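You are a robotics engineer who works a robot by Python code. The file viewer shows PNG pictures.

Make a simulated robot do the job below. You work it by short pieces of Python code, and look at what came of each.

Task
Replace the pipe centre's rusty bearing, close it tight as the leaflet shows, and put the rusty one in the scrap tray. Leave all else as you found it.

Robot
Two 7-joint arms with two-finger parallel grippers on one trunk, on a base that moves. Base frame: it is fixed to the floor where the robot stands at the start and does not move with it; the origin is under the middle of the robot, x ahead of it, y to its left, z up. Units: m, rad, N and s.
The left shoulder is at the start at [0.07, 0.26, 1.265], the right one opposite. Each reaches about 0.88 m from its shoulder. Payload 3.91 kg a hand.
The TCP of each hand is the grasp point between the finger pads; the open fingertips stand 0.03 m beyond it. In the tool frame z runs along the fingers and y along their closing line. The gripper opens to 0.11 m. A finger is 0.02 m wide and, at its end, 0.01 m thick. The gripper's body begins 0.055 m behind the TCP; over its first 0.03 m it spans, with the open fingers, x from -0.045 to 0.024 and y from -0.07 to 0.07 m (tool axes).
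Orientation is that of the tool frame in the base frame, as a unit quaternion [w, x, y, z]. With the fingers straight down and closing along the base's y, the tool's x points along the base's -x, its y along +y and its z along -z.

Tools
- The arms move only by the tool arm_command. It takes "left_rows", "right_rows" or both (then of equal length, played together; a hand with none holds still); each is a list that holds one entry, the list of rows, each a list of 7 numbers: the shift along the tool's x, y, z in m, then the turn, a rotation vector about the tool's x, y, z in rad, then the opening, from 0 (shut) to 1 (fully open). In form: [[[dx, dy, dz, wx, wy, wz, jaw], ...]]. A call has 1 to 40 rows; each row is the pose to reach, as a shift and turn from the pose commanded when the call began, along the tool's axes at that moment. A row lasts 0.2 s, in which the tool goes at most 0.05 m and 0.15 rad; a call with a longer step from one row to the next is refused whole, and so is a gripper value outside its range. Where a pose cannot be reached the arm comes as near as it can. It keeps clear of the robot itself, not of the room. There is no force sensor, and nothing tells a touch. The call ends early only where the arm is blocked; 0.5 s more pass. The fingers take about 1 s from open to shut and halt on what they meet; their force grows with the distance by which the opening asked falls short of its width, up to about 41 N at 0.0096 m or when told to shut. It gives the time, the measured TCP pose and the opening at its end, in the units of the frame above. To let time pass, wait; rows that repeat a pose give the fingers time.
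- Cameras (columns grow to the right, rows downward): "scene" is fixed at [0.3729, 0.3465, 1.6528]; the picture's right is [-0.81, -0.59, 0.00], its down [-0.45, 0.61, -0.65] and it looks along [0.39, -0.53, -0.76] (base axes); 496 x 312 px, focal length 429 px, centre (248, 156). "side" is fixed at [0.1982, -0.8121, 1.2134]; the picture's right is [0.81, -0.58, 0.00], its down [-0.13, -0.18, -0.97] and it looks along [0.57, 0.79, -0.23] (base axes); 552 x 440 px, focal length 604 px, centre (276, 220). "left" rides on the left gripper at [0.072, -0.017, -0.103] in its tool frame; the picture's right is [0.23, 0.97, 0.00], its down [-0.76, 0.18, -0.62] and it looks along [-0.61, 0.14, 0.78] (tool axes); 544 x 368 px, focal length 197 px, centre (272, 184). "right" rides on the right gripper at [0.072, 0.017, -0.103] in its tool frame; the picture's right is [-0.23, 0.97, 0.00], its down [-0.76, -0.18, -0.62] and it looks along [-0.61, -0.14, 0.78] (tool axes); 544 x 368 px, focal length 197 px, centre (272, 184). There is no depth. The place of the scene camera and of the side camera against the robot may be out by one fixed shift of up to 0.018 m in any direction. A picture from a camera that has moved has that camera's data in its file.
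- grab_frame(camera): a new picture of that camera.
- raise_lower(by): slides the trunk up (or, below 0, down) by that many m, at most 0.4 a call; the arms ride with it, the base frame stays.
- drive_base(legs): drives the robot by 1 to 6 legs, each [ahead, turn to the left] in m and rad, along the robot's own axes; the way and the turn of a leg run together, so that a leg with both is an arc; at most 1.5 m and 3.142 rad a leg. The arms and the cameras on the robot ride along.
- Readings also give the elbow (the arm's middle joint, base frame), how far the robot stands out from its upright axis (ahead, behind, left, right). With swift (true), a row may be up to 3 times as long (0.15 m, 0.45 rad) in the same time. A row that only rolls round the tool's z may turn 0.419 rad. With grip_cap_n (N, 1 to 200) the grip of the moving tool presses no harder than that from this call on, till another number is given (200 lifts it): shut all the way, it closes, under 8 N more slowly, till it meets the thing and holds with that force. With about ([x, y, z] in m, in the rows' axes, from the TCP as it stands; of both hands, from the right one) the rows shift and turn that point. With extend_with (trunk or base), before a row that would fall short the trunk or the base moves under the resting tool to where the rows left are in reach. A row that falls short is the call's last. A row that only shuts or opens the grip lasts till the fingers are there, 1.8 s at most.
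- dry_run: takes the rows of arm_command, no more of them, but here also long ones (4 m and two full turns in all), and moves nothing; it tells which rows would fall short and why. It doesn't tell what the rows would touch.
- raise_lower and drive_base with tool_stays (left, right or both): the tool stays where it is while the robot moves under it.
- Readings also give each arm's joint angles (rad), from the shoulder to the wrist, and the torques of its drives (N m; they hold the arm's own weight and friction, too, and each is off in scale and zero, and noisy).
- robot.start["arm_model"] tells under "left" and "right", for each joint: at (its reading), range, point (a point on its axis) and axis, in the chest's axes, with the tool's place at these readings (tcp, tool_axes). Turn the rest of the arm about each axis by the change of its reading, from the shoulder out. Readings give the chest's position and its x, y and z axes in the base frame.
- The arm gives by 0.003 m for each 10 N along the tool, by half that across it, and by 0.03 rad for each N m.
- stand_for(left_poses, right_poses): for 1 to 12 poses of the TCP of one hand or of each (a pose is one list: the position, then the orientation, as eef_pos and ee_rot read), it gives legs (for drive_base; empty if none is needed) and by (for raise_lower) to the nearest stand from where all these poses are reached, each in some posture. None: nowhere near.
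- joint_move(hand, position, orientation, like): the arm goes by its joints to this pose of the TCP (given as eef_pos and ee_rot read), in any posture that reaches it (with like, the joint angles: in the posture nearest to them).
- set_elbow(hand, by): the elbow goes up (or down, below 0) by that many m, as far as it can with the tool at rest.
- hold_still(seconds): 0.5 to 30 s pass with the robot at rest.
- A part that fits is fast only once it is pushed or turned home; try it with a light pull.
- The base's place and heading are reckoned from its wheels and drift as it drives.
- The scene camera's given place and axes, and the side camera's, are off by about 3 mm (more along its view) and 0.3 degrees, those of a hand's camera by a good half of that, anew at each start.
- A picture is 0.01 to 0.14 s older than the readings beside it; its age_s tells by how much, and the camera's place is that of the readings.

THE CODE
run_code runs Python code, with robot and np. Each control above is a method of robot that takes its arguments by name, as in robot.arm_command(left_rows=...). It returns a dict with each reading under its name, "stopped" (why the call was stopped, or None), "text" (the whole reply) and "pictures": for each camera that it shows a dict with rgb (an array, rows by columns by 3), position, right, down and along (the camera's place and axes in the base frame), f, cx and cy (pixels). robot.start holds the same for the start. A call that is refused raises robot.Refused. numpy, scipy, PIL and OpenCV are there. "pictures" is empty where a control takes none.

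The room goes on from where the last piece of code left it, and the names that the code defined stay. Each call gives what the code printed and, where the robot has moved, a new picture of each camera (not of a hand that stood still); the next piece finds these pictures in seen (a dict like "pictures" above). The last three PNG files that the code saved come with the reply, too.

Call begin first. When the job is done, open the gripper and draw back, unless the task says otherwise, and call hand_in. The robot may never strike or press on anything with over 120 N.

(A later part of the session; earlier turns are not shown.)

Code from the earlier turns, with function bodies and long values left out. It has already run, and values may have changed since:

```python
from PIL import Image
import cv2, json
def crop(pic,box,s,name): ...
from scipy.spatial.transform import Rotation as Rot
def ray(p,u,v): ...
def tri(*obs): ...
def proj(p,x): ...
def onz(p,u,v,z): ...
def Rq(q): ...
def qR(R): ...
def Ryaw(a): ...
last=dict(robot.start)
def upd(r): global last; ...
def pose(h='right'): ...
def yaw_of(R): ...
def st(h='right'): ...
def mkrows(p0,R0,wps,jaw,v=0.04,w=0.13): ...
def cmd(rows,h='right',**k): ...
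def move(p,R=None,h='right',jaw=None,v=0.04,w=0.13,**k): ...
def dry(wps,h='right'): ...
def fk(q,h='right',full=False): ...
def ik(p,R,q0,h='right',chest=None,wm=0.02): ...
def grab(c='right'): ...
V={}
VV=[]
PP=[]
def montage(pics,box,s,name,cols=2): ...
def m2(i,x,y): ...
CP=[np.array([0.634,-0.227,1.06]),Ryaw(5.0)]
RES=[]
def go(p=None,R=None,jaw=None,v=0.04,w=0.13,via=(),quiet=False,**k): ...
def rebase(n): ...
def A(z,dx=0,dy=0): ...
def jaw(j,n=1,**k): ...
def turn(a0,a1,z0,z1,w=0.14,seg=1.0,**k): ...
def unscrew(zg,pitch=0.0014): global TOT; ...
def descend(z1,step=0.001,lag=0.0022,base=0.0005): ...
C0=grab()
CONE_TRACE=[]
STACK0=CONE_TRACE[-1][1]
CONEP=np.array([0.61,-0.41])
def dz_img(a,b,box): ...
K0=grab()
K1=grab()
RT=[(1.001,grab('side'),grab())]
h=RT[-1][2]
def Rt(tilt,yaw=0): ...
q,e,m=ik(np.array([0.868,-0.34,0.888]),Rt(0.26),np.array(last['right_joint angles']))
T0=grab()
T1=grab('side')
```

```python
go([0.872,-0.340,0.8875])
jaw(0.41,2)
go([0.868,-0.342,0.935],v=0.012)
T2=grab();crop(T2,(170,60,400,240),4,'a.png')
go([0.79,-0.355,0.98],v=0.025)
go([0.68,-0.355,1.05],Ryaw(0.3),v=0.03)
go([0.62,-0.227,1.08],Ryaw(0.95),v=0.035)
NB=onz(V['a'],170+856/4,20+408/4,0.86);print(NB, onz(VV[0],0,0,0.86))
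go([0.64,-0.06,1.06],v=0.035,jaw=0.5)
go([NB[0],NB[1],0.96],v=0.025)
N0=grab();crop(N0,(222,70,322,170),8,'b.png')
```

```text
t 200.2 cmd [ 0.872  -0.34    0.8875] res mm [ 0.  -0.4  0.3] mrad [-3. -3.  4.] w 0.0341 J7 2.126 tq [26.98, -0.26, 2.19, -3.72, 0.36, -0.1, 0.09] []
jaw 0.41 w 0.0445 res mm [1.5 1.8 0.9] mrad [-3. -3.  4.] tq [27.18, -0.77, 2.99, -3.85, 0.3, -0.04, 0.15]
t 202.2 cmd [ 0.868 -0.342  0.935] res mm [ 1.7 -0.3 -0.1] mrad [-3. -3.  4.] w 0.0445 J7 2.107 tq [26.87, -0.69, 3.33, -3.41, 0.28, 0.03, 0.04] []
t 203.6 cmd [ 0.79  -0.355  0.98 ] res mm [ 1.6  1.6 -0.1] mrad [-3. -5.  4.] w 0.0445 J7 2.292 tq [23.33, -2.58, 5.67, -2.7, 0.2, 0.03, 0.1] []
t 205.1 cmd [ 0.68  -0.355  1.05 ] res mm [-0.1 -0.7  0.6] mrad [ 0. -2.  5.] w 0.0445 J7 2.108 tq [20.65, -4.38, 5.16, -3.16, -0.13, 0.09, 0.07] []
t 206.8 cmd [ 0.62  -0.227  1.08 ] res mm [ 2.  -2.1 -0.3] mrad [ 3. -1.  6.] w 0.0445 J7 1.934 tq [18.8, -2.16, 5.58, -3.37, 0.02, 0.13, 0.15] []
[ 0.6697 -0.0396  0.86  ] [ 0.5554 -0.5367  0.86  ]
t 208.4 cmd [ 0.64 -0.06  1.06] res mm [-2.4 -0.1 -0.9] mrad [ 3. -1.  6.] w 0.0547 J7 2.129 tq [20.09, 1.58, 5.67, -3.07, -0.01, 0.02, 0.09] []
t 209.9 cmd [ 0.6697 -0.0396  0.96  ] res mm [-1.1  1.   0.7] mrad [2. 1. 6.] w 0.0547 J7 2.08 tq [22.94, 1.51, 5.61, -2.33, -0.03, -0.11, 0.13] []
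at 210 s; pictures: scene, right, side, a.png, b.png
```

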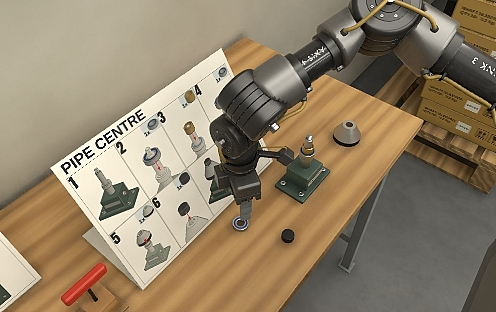

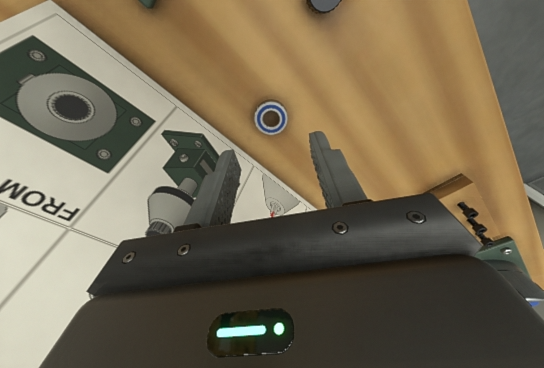

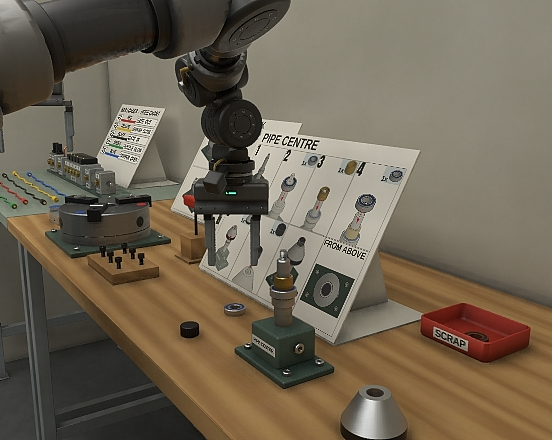

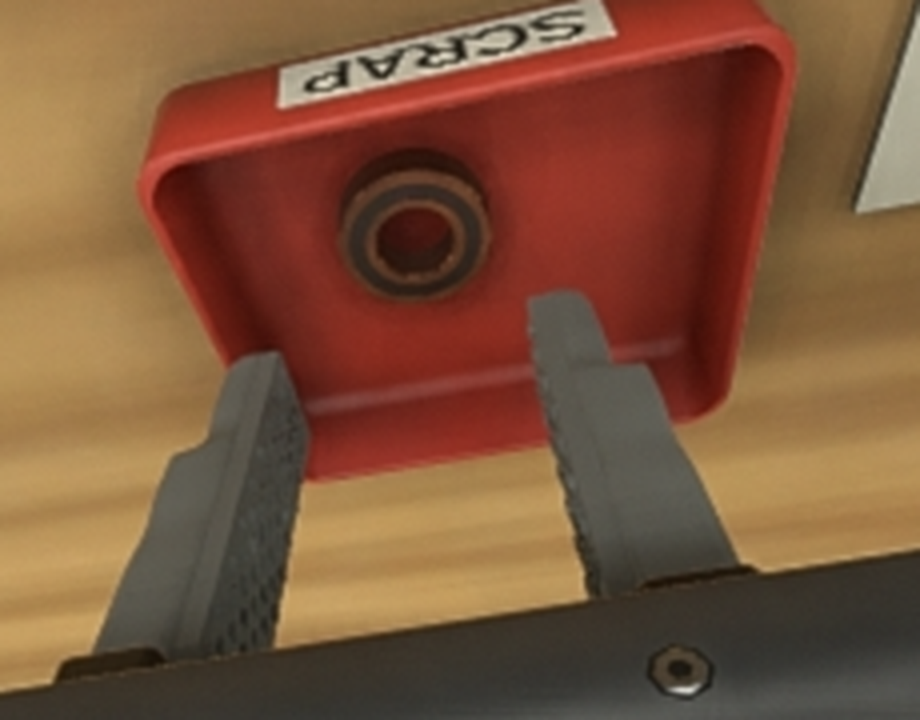

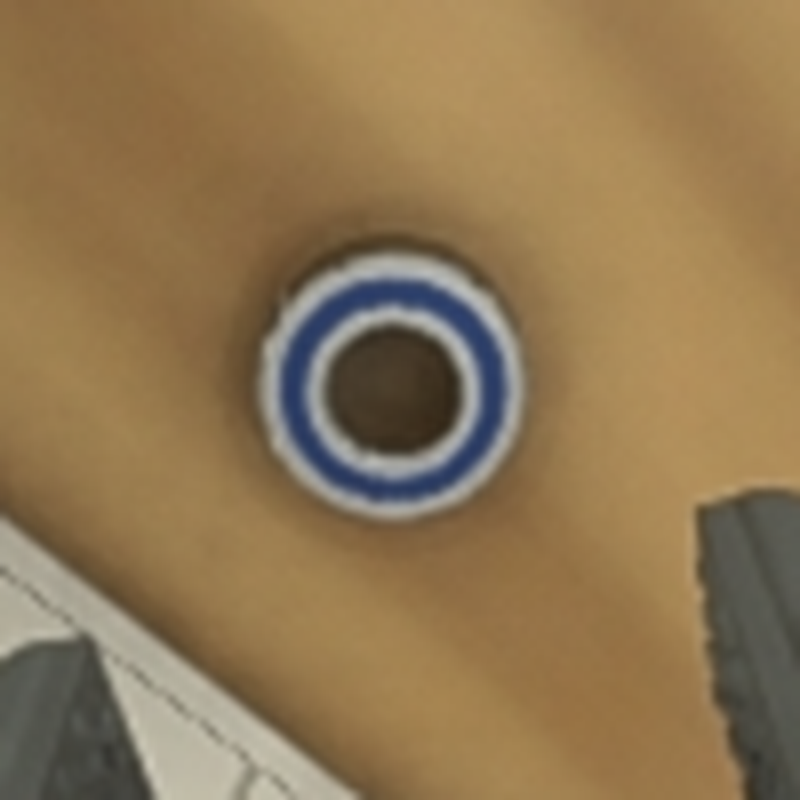

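```python
Rm=np.mean([R.inv().apply(np.array([v['right'],v['down'],v['along']])) for v,(p,R) in zip(VV,PP)],0)
U,_,Vt=np.linalg.svd(Rm);Rm=U@Vt
HC=dict(position=np.array([0.072,0.017,-0.103]),right=Rm[0],down=Rm[1],along=Rm[2],f=196.7,cx=272.,cy=184.)
def rect(pic,z,half=0.025,res=0.0001,c=(0,0),cam=None):
    cam=cam or HC
    g=np.arange(-half,half,res)+res/2
    Xg,Yg=np.meshgrid(g+c[0],g+c[1],indexing='ij')
    Pw=np.stack([Xg,Yg,np.full_like(Xg,z)],-1)-cam['position']
    d=Pw@cam['along'];u=cam['cx']+cam['f']*(Pw@cam['right'])/d-0.5;v=cam['cy']+cam['f']*(Pw@cam['down'])/d-0.5
    return cv2.remap(pic['rgb'],u.astype(np.float32),v.astype(np.float32),cv2.INTER_CUBIC),Xg,Yg
def ringfit(pic,z,score,r0=0.0115,r1=0.0148,c=(0,0),cam=None):
    im,Xg,Yg=rect(pic,z,0.03,0.0002,c,cam);s=score(im.astype(np.float32))
    from scipy.optimize import minimize
    def f(x):
        r=np.hypot(Xg-x[0]/1000,Yg-x[1]/1000);rm=x[2]/1000;hw=(r1-r0)/2
        k=np.exp(-((r-rm)/hw)**2*1.5);return -(k*s).sum()/k.sum()
    best=min((minimize(f,[c[0]*1000+a,c[1]*1000+b,(r0+r1)*500],method='Nelder-Mead',options=dict(initial_simplex=np.array([c[0]*1000+a,c[1]*1000+b,(r0+r1)*500])+np.vstack([np.zeros(3),np.eye(3)*0.7]),xatol=0.01)) for a,b in [(0,0),(3,0),(-3,0),(0,3),(0,-3)]),key=lambda s:s.fun)
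    return np.round(best.x,2),round(best.fun,1)
blue=lambda im:im[...,2]-im[...,0]
for z,s,h in RT[2:]: print(z,ringfit(h,0.021,lambda im:np.where(im.sum(-1)<190,im[...,2]-im[...,0],-40)))
Image.fromarray(rect(RT[-1][2],0.021)[0]).save('a.png')
print(onz(N0,222+394/8,70+389/8,0.86))
NB=onz(N0,222+394/8,70+389/8,0.86)
go([NB[0],NB[1],0.92],Ryaw(0.4),v=0.02)
go([NB[0],NB[1],0.895],v=0.008)
N1=grab();print(ringfit(N1,0.895+0.0005-0.8595,blue))
Image.fromarray(rect(N1,0.036)[0]).save('b.png')
```

```text
1.016 (array([-2.01,  0.53, 13.15]), np.float64(13.2))
1.026 (array([-2.1 ,  0.49, 13.21]), np.float64(13.4))
1.04 (array([-2.12,  0.49, 13.23]), np.float64(13.7))
[ 0.6684 -0.0387  0.86  ]
t 211.3 cmd [ 0.6684 -0.0387  0.92  ] res mm [-0.2  0.9  1.8] mrad [-0.  2.  3.] w 0.0547 J7 2.585 tq [22.79, 1.54, 6.18, -2.0, -0.05, -0.07, 0.13] []
t 212.5 cmd [ 0.6684 -0.0387  0.895 ] res mm [0.5 0.4 0.4] mrad [-0.  2.  3.] w 0.0547 J7 2.571 tq [23.41, 0.39, 5.88, -1.88, -0.08, -0.02, 0.07] []
(array([-1.04, -1.64, 13.12]), np.float64(-43.9))
at 213 s; pictures: scene, right, side, a.png, b.png
```

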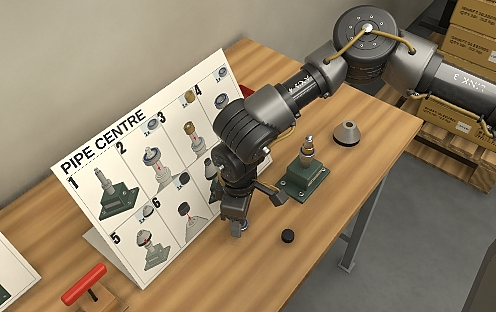

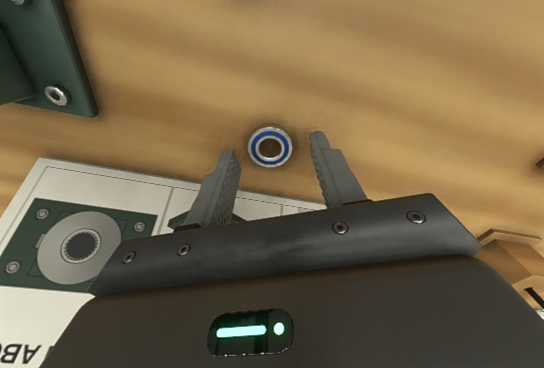

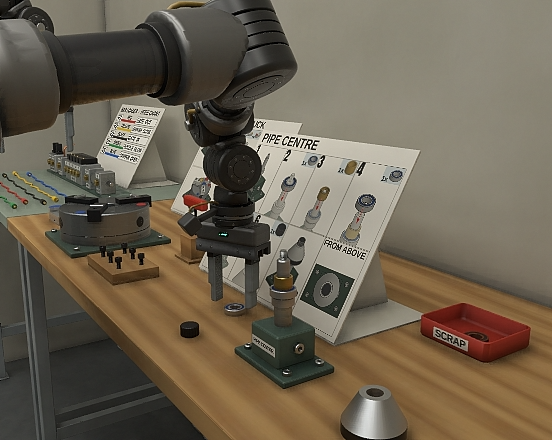

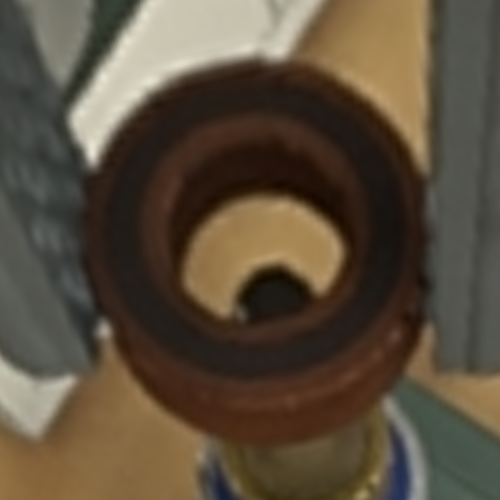

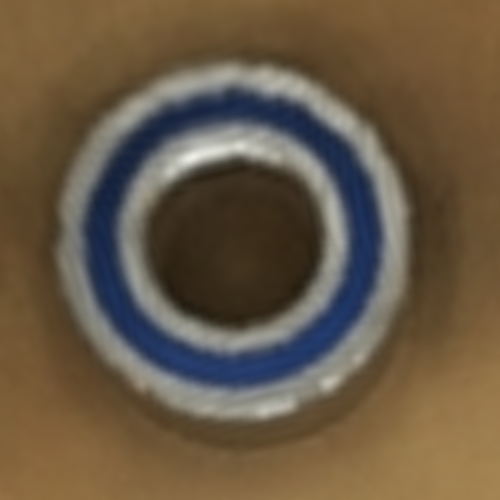

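```python
def shift_tool(dx,dy,z=None,**k):
    p=CP[0]+CP[1].apply([dx/1000,dy/1000,0])
    if z is not None: p[2]=z
    return go(p,**k)
shift_tool(1.0,-2.1,0.886,v=0.003)
print(ringfit(grab(),0.026,blue))
shift_tool(0,0,0.881,v=0.002)
N2=grab();print(ringfit(N2,0.021,blue))
s=grab('side');crop(s,(200,275,270,335),12,'a.png')
Image.fromarray(rect(N2,0.021)[0]).save('b.png')
```

```text
t 213.7 cmd [ 0.6683 -0.041   0.886 ] res mm [0.9 2.2 1.5] mrad [-0.  2.  3.] w 0.0547 J7 2.567 tq [23.42, 0.18, 5.79, -1.99, -0.07, 0.03, 0.15] []
(array([-1.46,  0.87, 12.96]), np.float64(-40.3))
t 214.5 cmd [ 0.6683 -0.041   0.881 ] res mm [0.3 0.4 1. ] mrad [-0.  2.  3.] w 0.0547 J7 2.566 tq [23.41, -0.07, 5.66, -1.75, -0.09, 0.03, 0.1] []
(array([-2.16,  0.74, 12.97]), np.float64(-42.3))
at 214 s; pictures: scene, right, side, a.png, b.png
```

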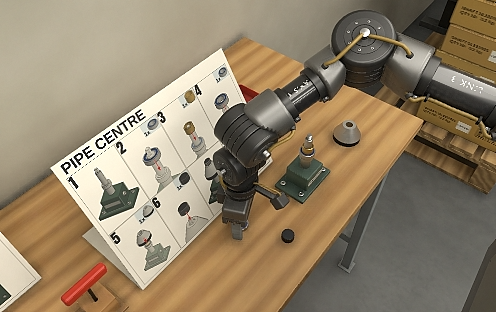

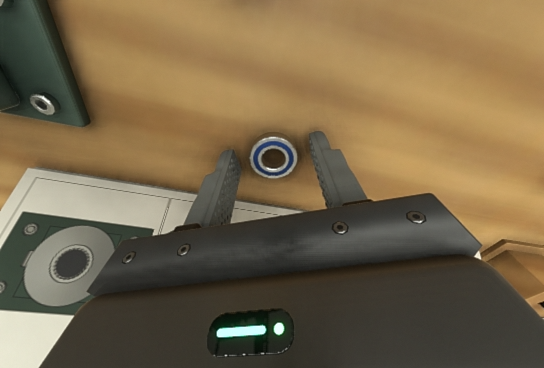

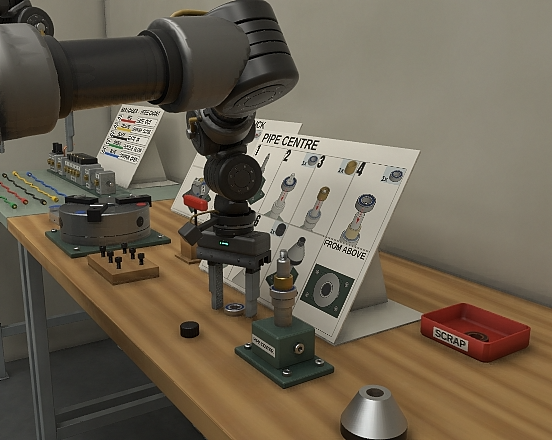

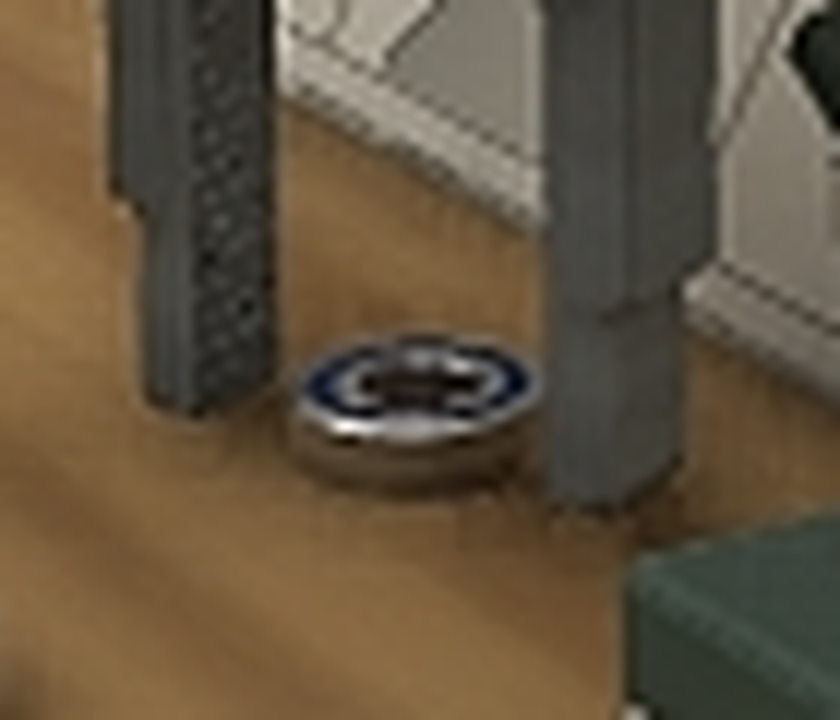

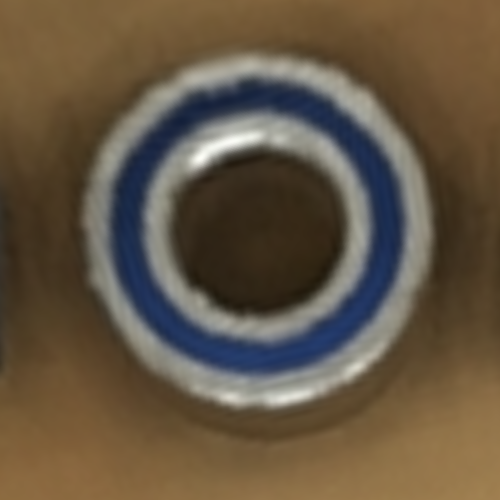

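```python
jaw(0,2)
print(ringfit(grab(),0.021,blue))
shift_tool(0,0,0.90,v=0.008)
go([0.65,-0.05,1.06],Ryaw(0.95),v=0.03)
go(A(1.06),v=0.03)
go(A(1.04),v=0.007)
h=grab();s=grab('side');print(ringfit(h,0.021,blue))
montage([RT[-1][1],s],(255,220,315,300),10,'a.png',2)
montage([RT[-1][2],h],(232,90,312,190),8,'b.png',2)
print('bg shift',dz_img(RT[-1][2],h,(235,45,310,125)))
```

```text
jaw 0 w 0.033 res mm [0.7 0.6 0.8] mrad [-0.  2.  3.] tq [23.05, 0.44, 5.74, -1.35, -0.02, 0.04, 0.12]
(array([-2. ,  0.8, 13. ]), np.float64(-36.8))
t 216.5 cmd [ 0.6683 -0.041   0.9   ] res mm [1.9 0.3 1.1] mrad [-0.  2.  3.] w 0.033 J7 2.581 tq [23.37, 0.13, 5.84, -2.19, -0.1, 0.06, 0.08] []
t 218.1 cmd [ 0.65 -0.05  1.06] res mm [1.3 1.1 1.2] mrad [ 1. -2.  6.] w 0.033 J7 2.086 tq [21.5, 1.4, 5.04, -3.69, -0.07, -0.03, 0.14] []
t 219.9 cmd [ 0.6264 -0.2263  1.06  ] res mm [ 0.  -2.3  1.6] mrad [ 3. -1.  6.] w 0.033 J7 1.936 tq [19.75, -2.71, 6.08, -3.26, -0.18, 0.1, 0.13] []
t 220.8 cmd [ 0.6264 -0.2263  1.04  ] res mm [-0.2  0.2  1.1] mrad [2. 1. 4.] w 0.033 J7 1.95 tq [19.81, -1.84, 5.92, -2.46, 0.01, 0.0, 0.23] []
(array([-2.02,  0.79, 13.01]), np.float64(-45.7))
bg shift [ 0.14 -0.63  0.99]
at 221 s; pictures: scene, right, side, a.png, b.png
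```

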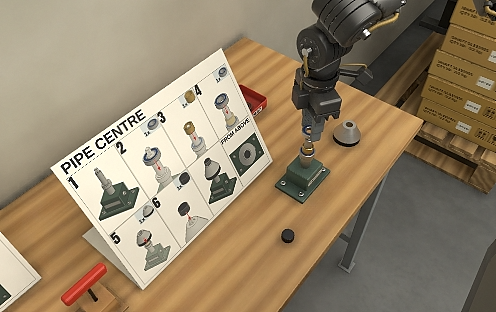

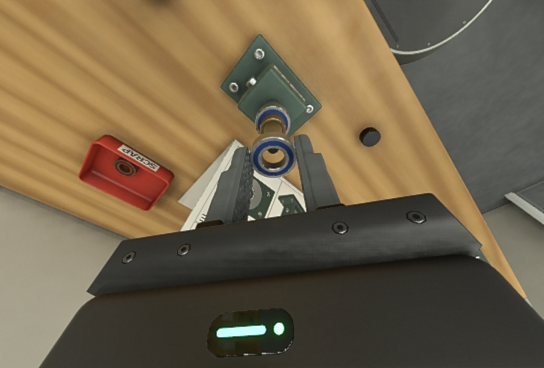

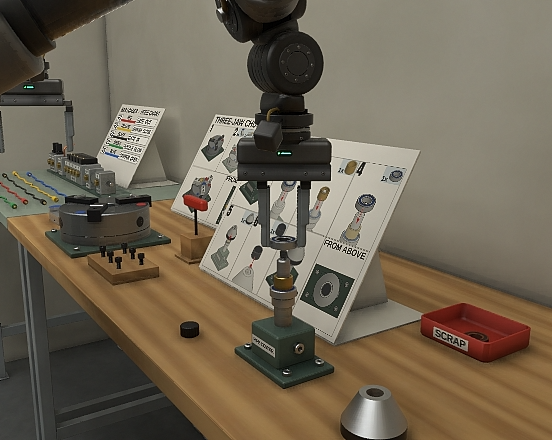

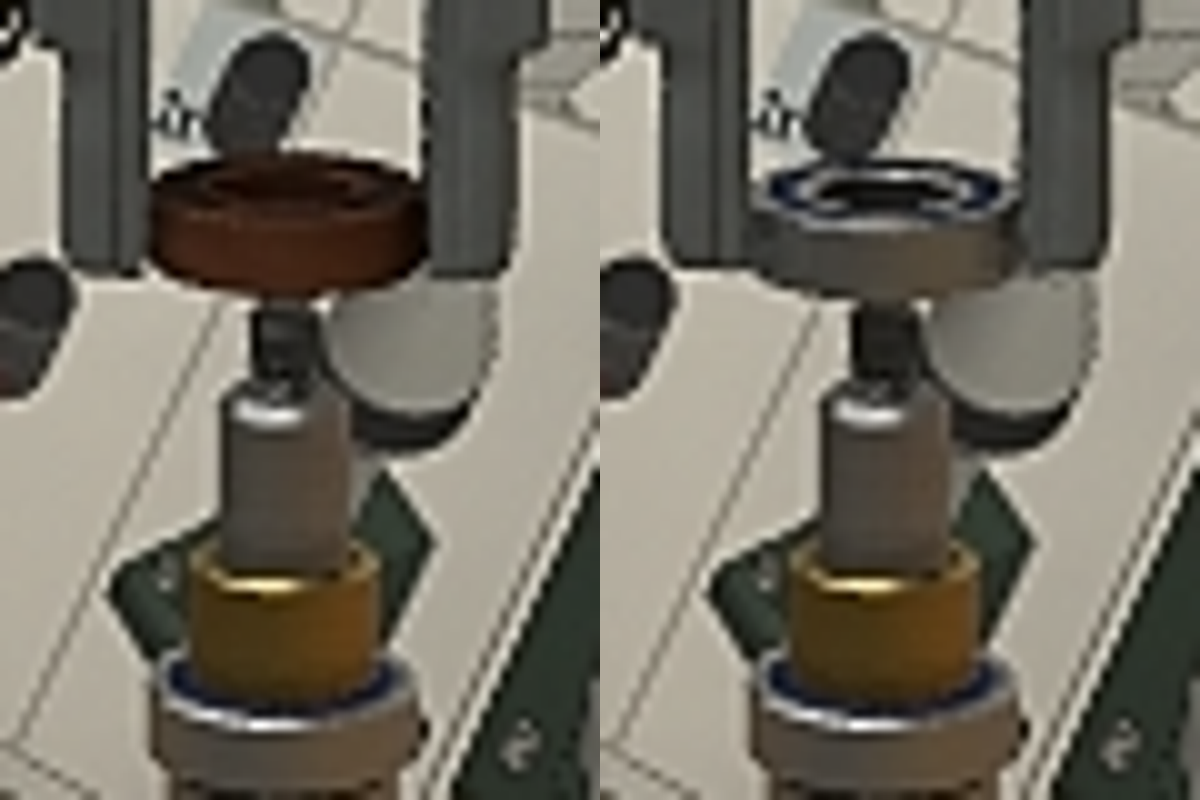

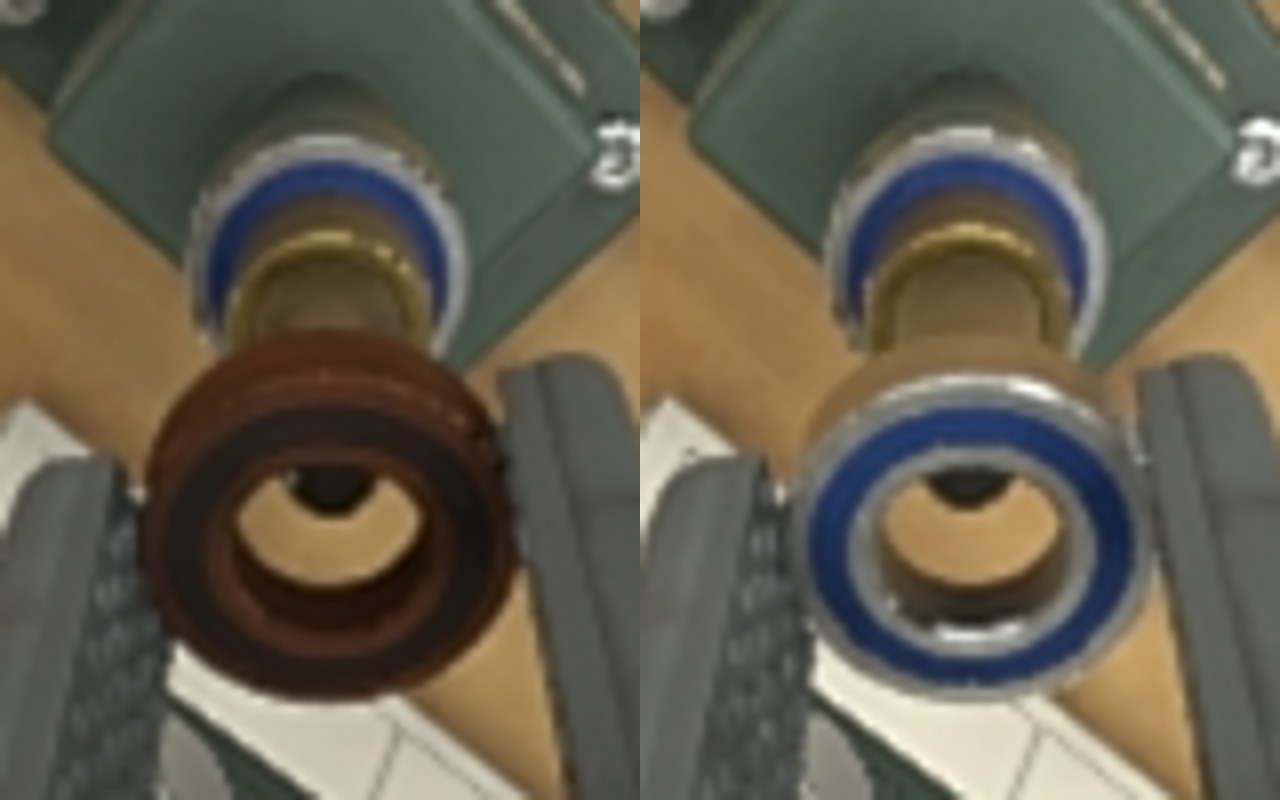

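```python
go(A(1.025),v=0.003)
h=grab();s=grab('side')
def rshow(pics,z,name):
    ims=[rect(p,z,0.022,0.00007)[0] for p in pics];Image.fromarray(np.hstack(ims)).save(name)
rshow([RT[3][2],h],0.021,'a.png')
montage([RT[3][1],s],(255,225,315,295),10,'b.png',2)
```

```text
t 222.3 cmd [ 0.6264 -0.2263  1.025 ] res mm [-0.1 -0.5  0. ] mrad [2. 1. 4.] w 0.033 J7 1.955 tq [19.55, -1.75, 5.31, -2.7, 0.03, 0.01, 0.07] []
at 222 s; pictures: scene, right, side, a.png, b.png
```

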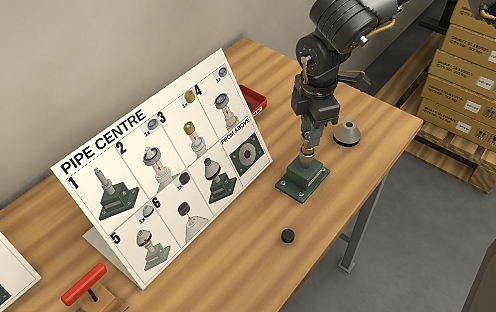

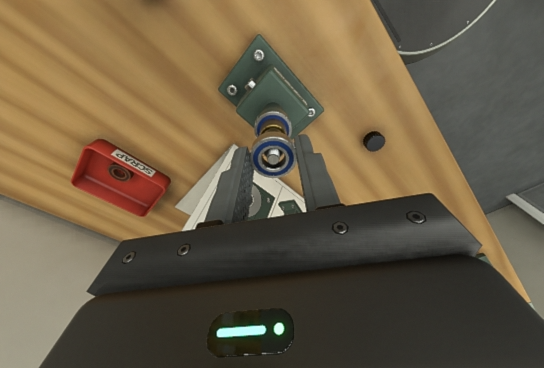

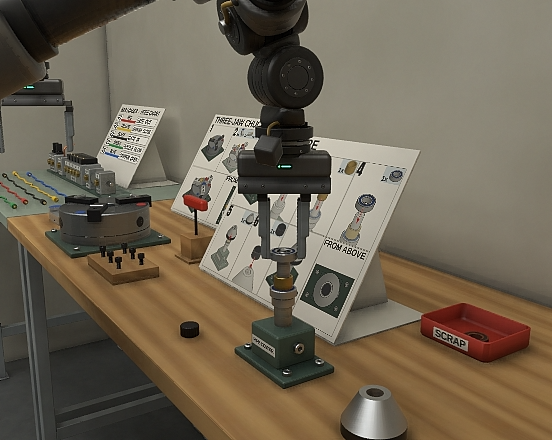

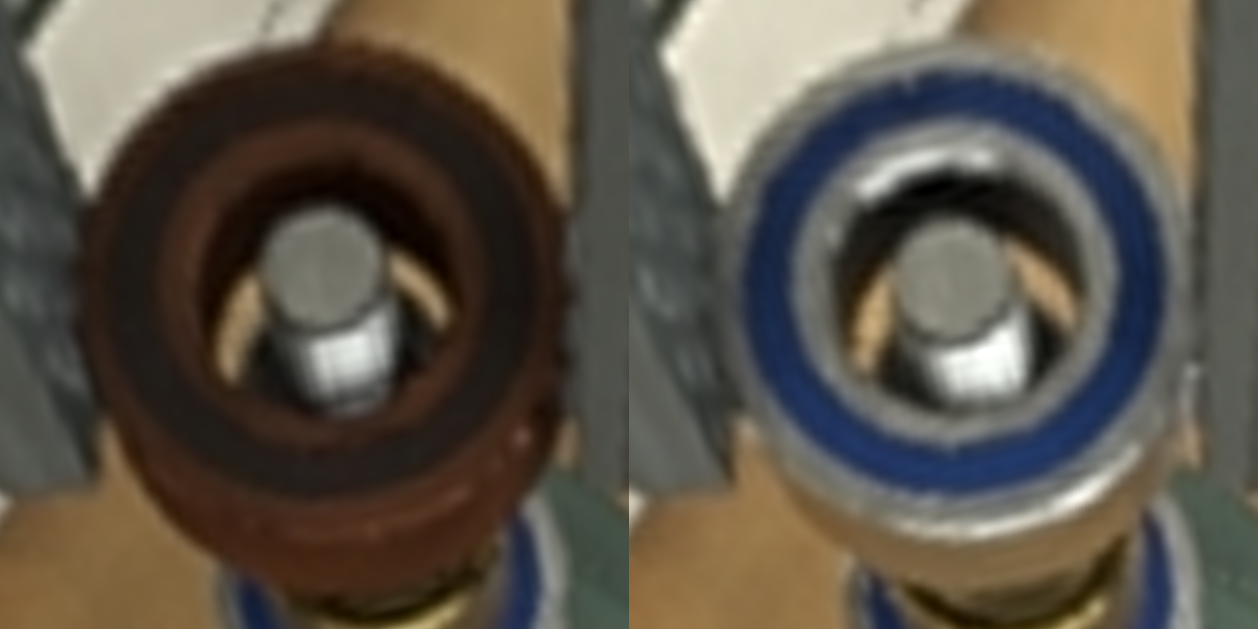

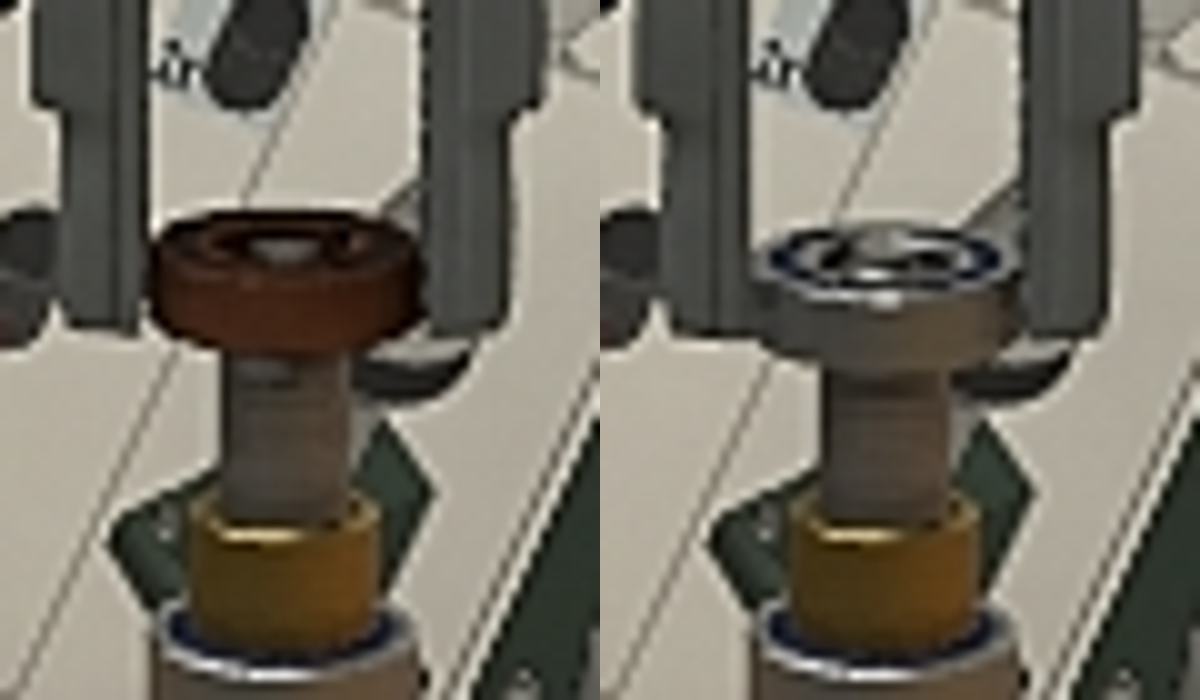

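```python
TR=[]
for z in (1.022,1.019,1.015,1.010,1.005,1.002,1.0005,0.999):
    go(A(z),v=0.002);TR.append(grab('side'))
    if RES[-1][2]>0.003: print('lag');break
montage(TR,(255,235,315,305),6,'a.png',4)
print(ringfit(grab(),0.021,blue))
```

```text
t 222.9 cmd [ 0.6264 -0.2263  1.022 ] res mm [ 0.5 -0.8  0.1] mrad [1. 3. 4.] w 0.033 J7 1.953 tq [19.49, -2.41, 5.62, -2.79, 0.01, -0.07, 0.07] []
t 223.6 cmd [ 0.6264 -0.2263  1.019 ] res mm [ 1.  -0.6  1.4] mrad [1. 3. 4.] w 0.033 J7 1.958 tq [19.84, -2.24, 6.38, -2.37, 0.04, -0.08, 0.16] []
t 224.4 cmd [ 0.6264 -0.2263  1.015 ] res mm [-0.2 -0.5  0.6] mrad [2. 1. 6.] w 0.033 J7 1.96 tq [19.76, -1.34, 6.07, -2.88, -0.03, 0.06, 0.1] []
t 225.3 cmd [ 0.6264 -0.2263  1.01  ] res mm [-0.7 -1.1  0.9] mrad [0. 0. 6.] w 0.033 J7 1.962 tq [19.58, -1.91, 6.05, -2.55, 0.03, -0.06, 0.09] []
t 226.2 cmd [ 0.6264 -0.2263  1.005 ] res mm [ 0.1 -2.   0.5] mrad [0. 0. 4.] w 0.033 J7 1.965 tq [19.73, -2.27, 6.45, -1.87, 0.22, 0.13, 0.17] []
t 226.8 cmd [ 0.6264 -0.2263  1.002 ] res mm [1.1 0.  1.2] mrad [0. 0. 4.] w 0.033 J7 1.963 tq [20.13, -1.65, 6.53, -2.31, 0.05, 0.03, 0.14] []
t 227.2 cmd [ 0.6264 -0.2263  1.0005] res mm [1.1 0.  2.5] mrad [0. 0. 4.] w 0.033 J7 1.963 tq [19.05, -2.41, 5.79, -2.52, 0.01, 0.03, 0.11] []
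t 227.5 cmd [ 0.6264 -0.2263  0.999 ] res mm [1. 0. 4.] mrad [ 1. -2.  4.] w 0.033 J7 1.963 tq [16.84, -2.62, 4.74, -1.55, 0.23, 0.08, 0.16] []
lag
(array([ 10.3 ,   4.7 , -11.43]), np.float64(-65.8))
at 228 s; pictures: scene, right, side, a.png
```

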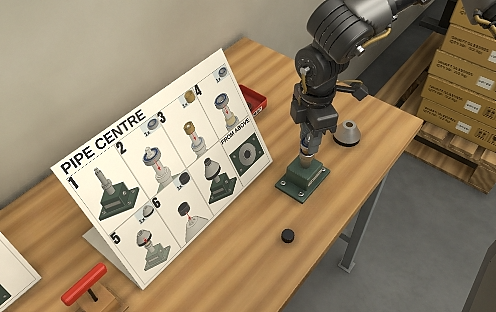

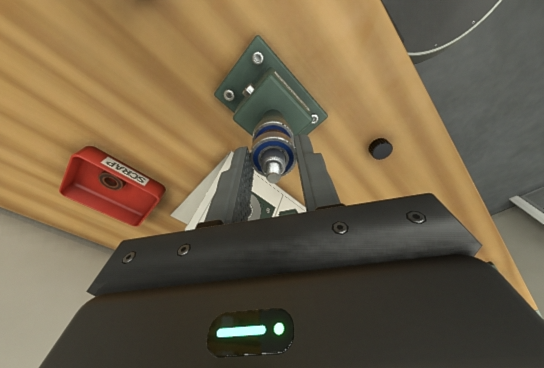

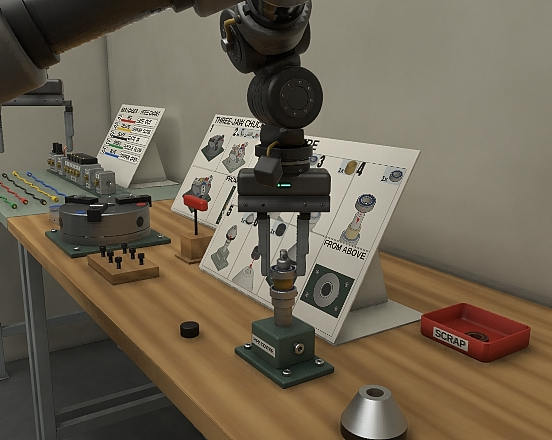

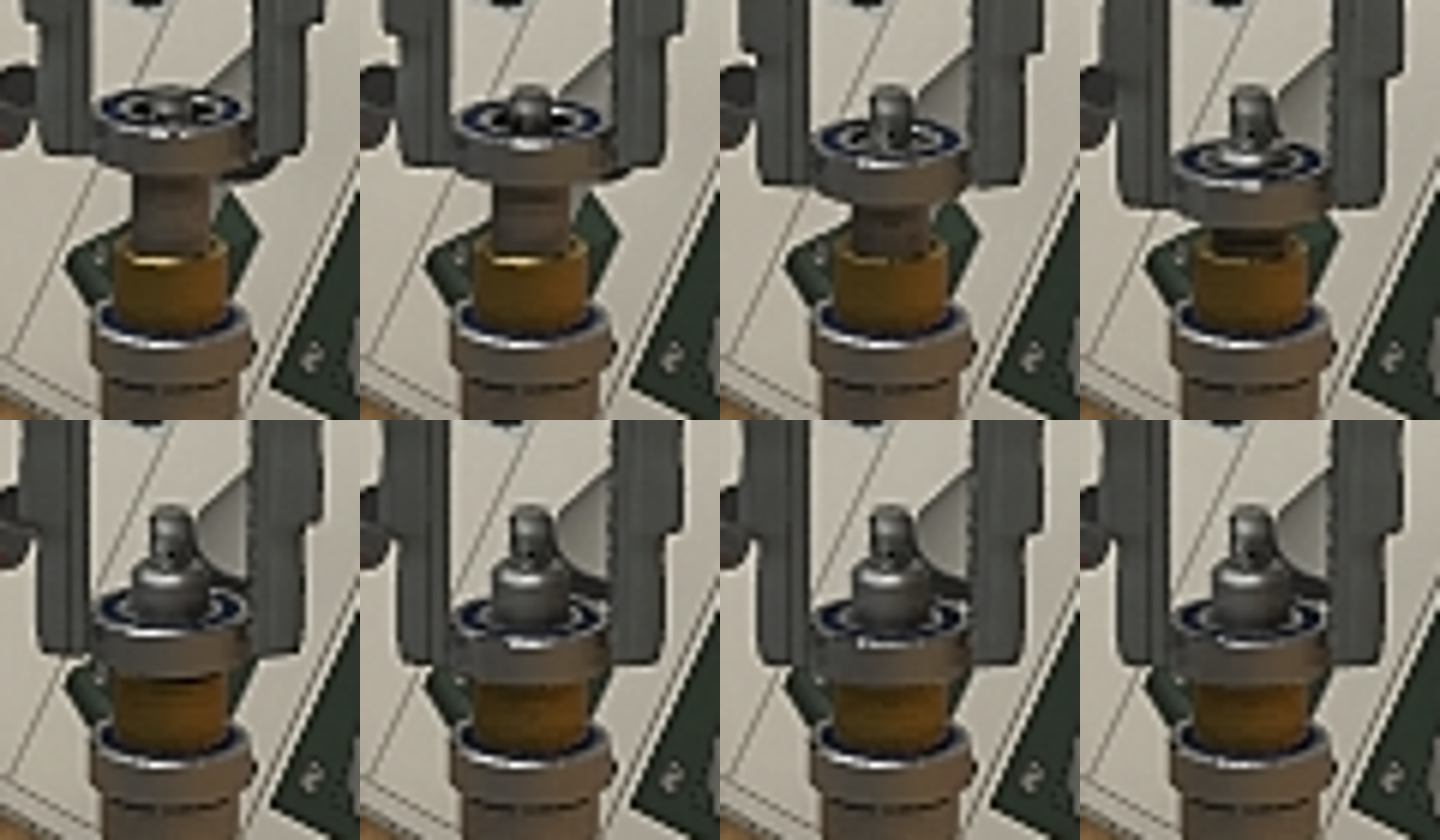

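```python
go(A(0.997));go(A(1.001))
jaw(0.5,2)
go(A(1.06),v=0.012,jaw=0.5)
s=grab('side');montage([STACK0,s],(255,240,315,320),11,'a.png',2)
go([*CONEP,1.06],jaw=0.85,v=0.035)
go([*CONEP,0.90],v=0.025)
go([*CONEP,0.8815],v=0.005)
K2=grab();print(dz_img(K1,K2,(240,115,305,205)),dz_img(C0,K2,(240,115,305,170)))
montage([C0,K1,K2],(205,90,345,220),4,'b.png',3)
```

```text
t 227.9 cmd [ 0.6264 -0.2263  0.997 ] res mm [1. 0. 6.] mrad [ 1. -2.  4.] w 0.033 J7 1.963 tq [14.53, -2.07, 3.95, -1.39, 0.4, 0.08, 0.11] []
t 228.4 cmd [ 0.6264 -0.2263  1.001 ] res mm [1.1 0.  2. ] mrad [ 3. -1.  4.] w 0.033 J7 1.963 tq [18.96, -1.78, 5.62, -1.66, -0.01, 0.07, 0.16] []
jaw 0.5 w 0.0551 res mm [ 0.8 -0.4  0. ] mrad [ 3. -1.  4.] tq [19.43, -1.91, 5.87, -2.47, -0.05, -0.03, 0.08]
t 230.7 cmd [ 0.6264 -0.2263  1.06  ] res mm [-0.5  0.9  0.7] mrad [ 3. -1.  4.] w 0.0551 J7 1.939 tq [20.02, -2.74, 5.76, -3.24, -0.06, 0.08, 0.1] []
t 232.4 cmd [ 0.61 -0.41  1.06] res mm [2.4 0.9 0.6] mrad [4. 2. 1.] w 0.0932 J7 1.471 tq [16.83, -6.86, 6.14, -1.96, -0.1, -0.02, 0.15] []
t 234.5 cmd [ 0.61 -0.41  0.9 ] res mm [0.8 2.1 2.1] mrad [0. 0. 4.] w 0.0932 J7 1.491 tq [18.63, -3.3, 5.81, -0.9, -0.06, 0.02, 0.13] []
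t 235.6 cmd [ 0.61   -0.41    0.8815] res mm [ 0.9  0.5 -0.8] mrad [0. 0. 4.] w 0.0932 J7 1.484 tq [18.19, -3.39, 5.87, -0.76, -0.01, 0.02, 0.2] []
[-1.33 -0.83  0.99] [ 0.52 -2.1   0.83]
at 236 s; pictures: scene, right, side, a.png, b.png
```

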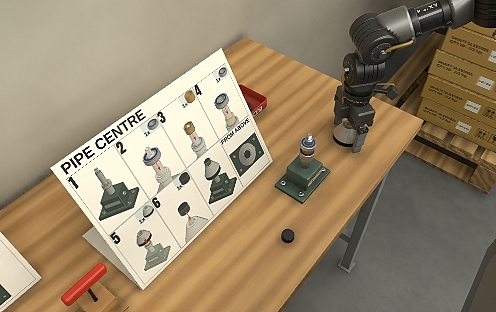

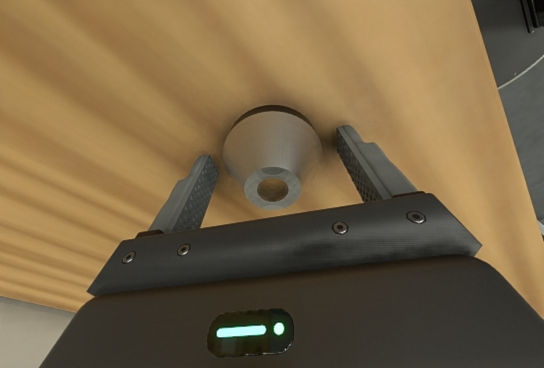

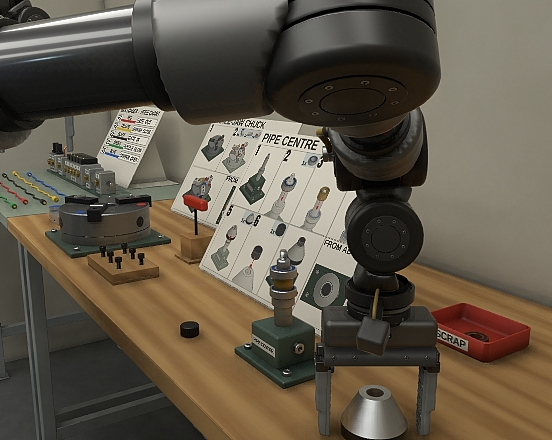

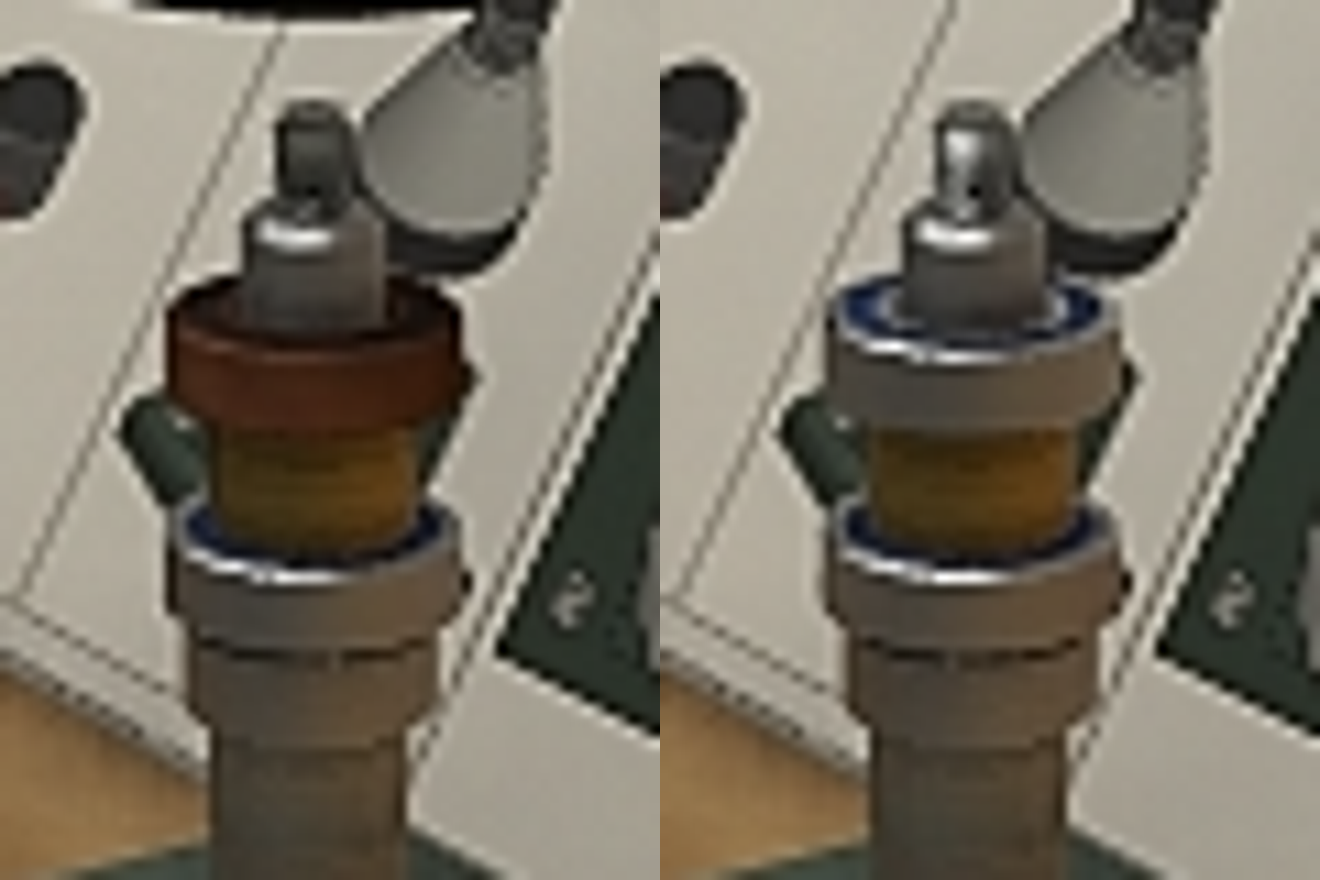

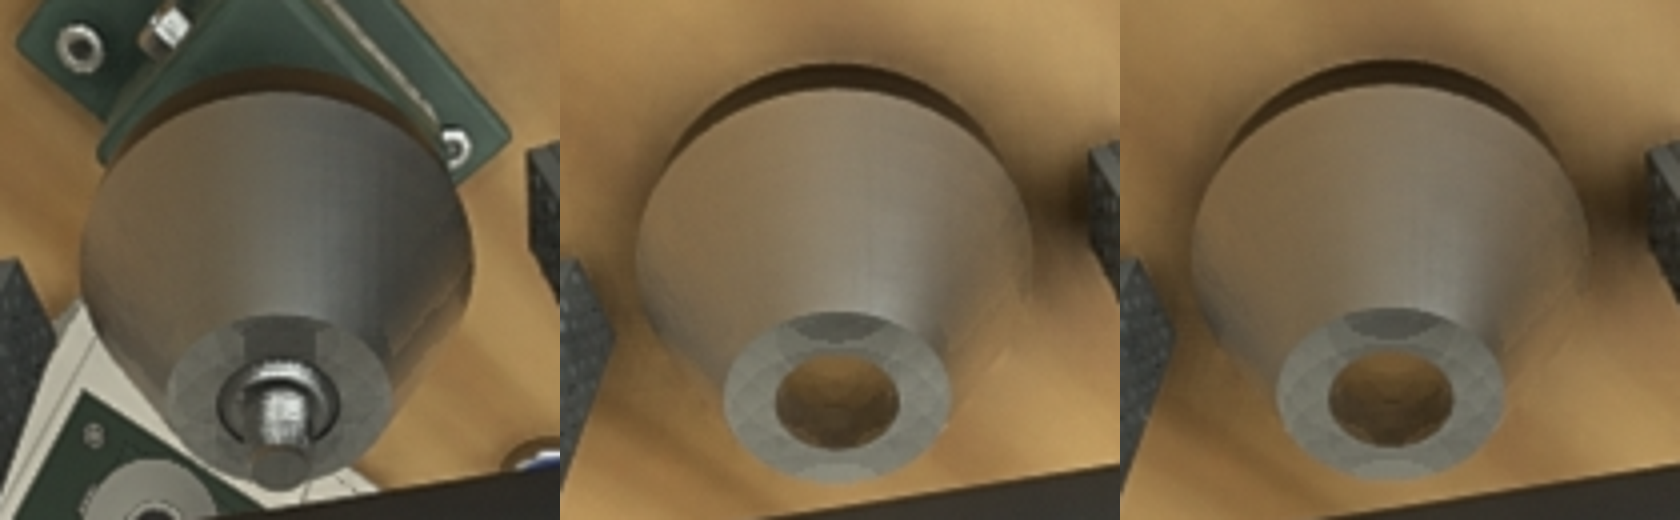

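```python
shift_tool(1.1,-0.7)
K3=grab();print(dz_img(K0,K3,(240,115,305,205)))
jaw(0,2)
K4=grab();print(dz_img(K0,K4,(240,115,305,205)))
shift_tool(0,0,0.90,v=0.006)
K5=grab();print(dz_img(K0,K5,(240,115,305,205)))
shift_tool(0,0,1.065,v=0.03)
go(A(1.065),v=0.03)
go(A(1.055),v=0.005)
h=grab();s=grab('side')
print('cone in hand',dz_img(CONE_TRACE[-1][2],h,(245,165,305,210)),'base',dz_img(CONE_TRACE[-1][2],h,(235,45,310,100)),'side',dz_img(CONE_TRACE[-1][1],s,(245,190,325,243)))
go(A(1.035),v=0.004)
h=grab();s=grab('side')
print('cone in hand',dz_img(CONE_TRACE[-2][2],h,(245,165,305,210)),'base',dz_img(CONE_TRACE[-2][2],h,(235,45,310,100)),'side',dz_img(CONE_TRACE[-2][1],s,(245,210,325,255)))
montage([CONE_TRACE[-2][1],s],(245,205,325,310),8,'a.png',2)
montage([CONE_TRACE[-2][2],h],(205,60,345,220),4,'b.png',2)
```

```text
t 236.1 cmd [ 0.6099 -0.4113  0.8815] res mm [-0.5  1.  -0.5] mrad [ 1. -2.  4.] w 0.0932 J7 1.478 tq [18.79, -2.91, 5.94, -0.83, -0.11, 0.04, 0.07] []
[-0.03 -0.63  0.99]
jaw 0 w 0.0698 res mm [-0.4  1.  -0.6] mrad [2. 1. 4.] tq [17.76, -3.15, 5.98, -0.69, 0.05, -0.13, 0.19]
[-0.56 -0.43  1.  ]
t 238.5 cmd [ 0.6099 -0.4113  0.9   ] res mm [ 1.5  1.2 -1. ] mrad [2. 1. 4.] w 0.0698 J7 1.485 tq [21.82, -3.92, 7.58, -0.94, -0.08, 0.02, 0.2] []
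[-0.83 -0.47  0.97]
t 240.2 cmd [ 0.6099 -0.4113  1.065 ] res mm [1.9 0.1 0.7] mrad [2. 1. 4.] w 0.0698 J7 1.457 tq [19.42, -7.48, 7.28, -3.49, -0.12, 0.15, 0.14] []
t 242.9 cmd [ 0.6264 -0.2263  1.065 ] res mm [ 0.4 -1.8  1.4] mrad [2. 1. 4.] w 0.0698 J7 1.93 tq [23.08, -2.59, 7.14, -3.62, -0.11, 0.04, 0.13] []
t 243.8 cmd [ 0.6264 -0.2263  1.055 ] res mm [-0.1 -1.3  0.6] mrad [2. 1. 4.] w 0.0698 J7 1.937 tq [22.2, -1.95, 7.36, -4.19, -0.04, 0.0, 0.15] []
cone in hand [-0.52 -0.62  0.99] base [ 0.5  -0.32  0.99] side [0.16 0.3  1.  ]
t 245.4 cmd [ 0.6264 -0.2263  1.035 ] res mm [-0.6 -0.9  0.4] mrad [2. 1. 4.] w 0.0698 J7 1.953 tq [22.81, -1.47, 7.18, -2.88, 0.0, 0.06, 0.1] []
cone in hand [-0.6  -0.51  1.  ] base [-0.1   0.65  0.99] side [-0.39 -0.36  0.99]
at 245 s; pictures: scene, right, side, a.png, b.png
```

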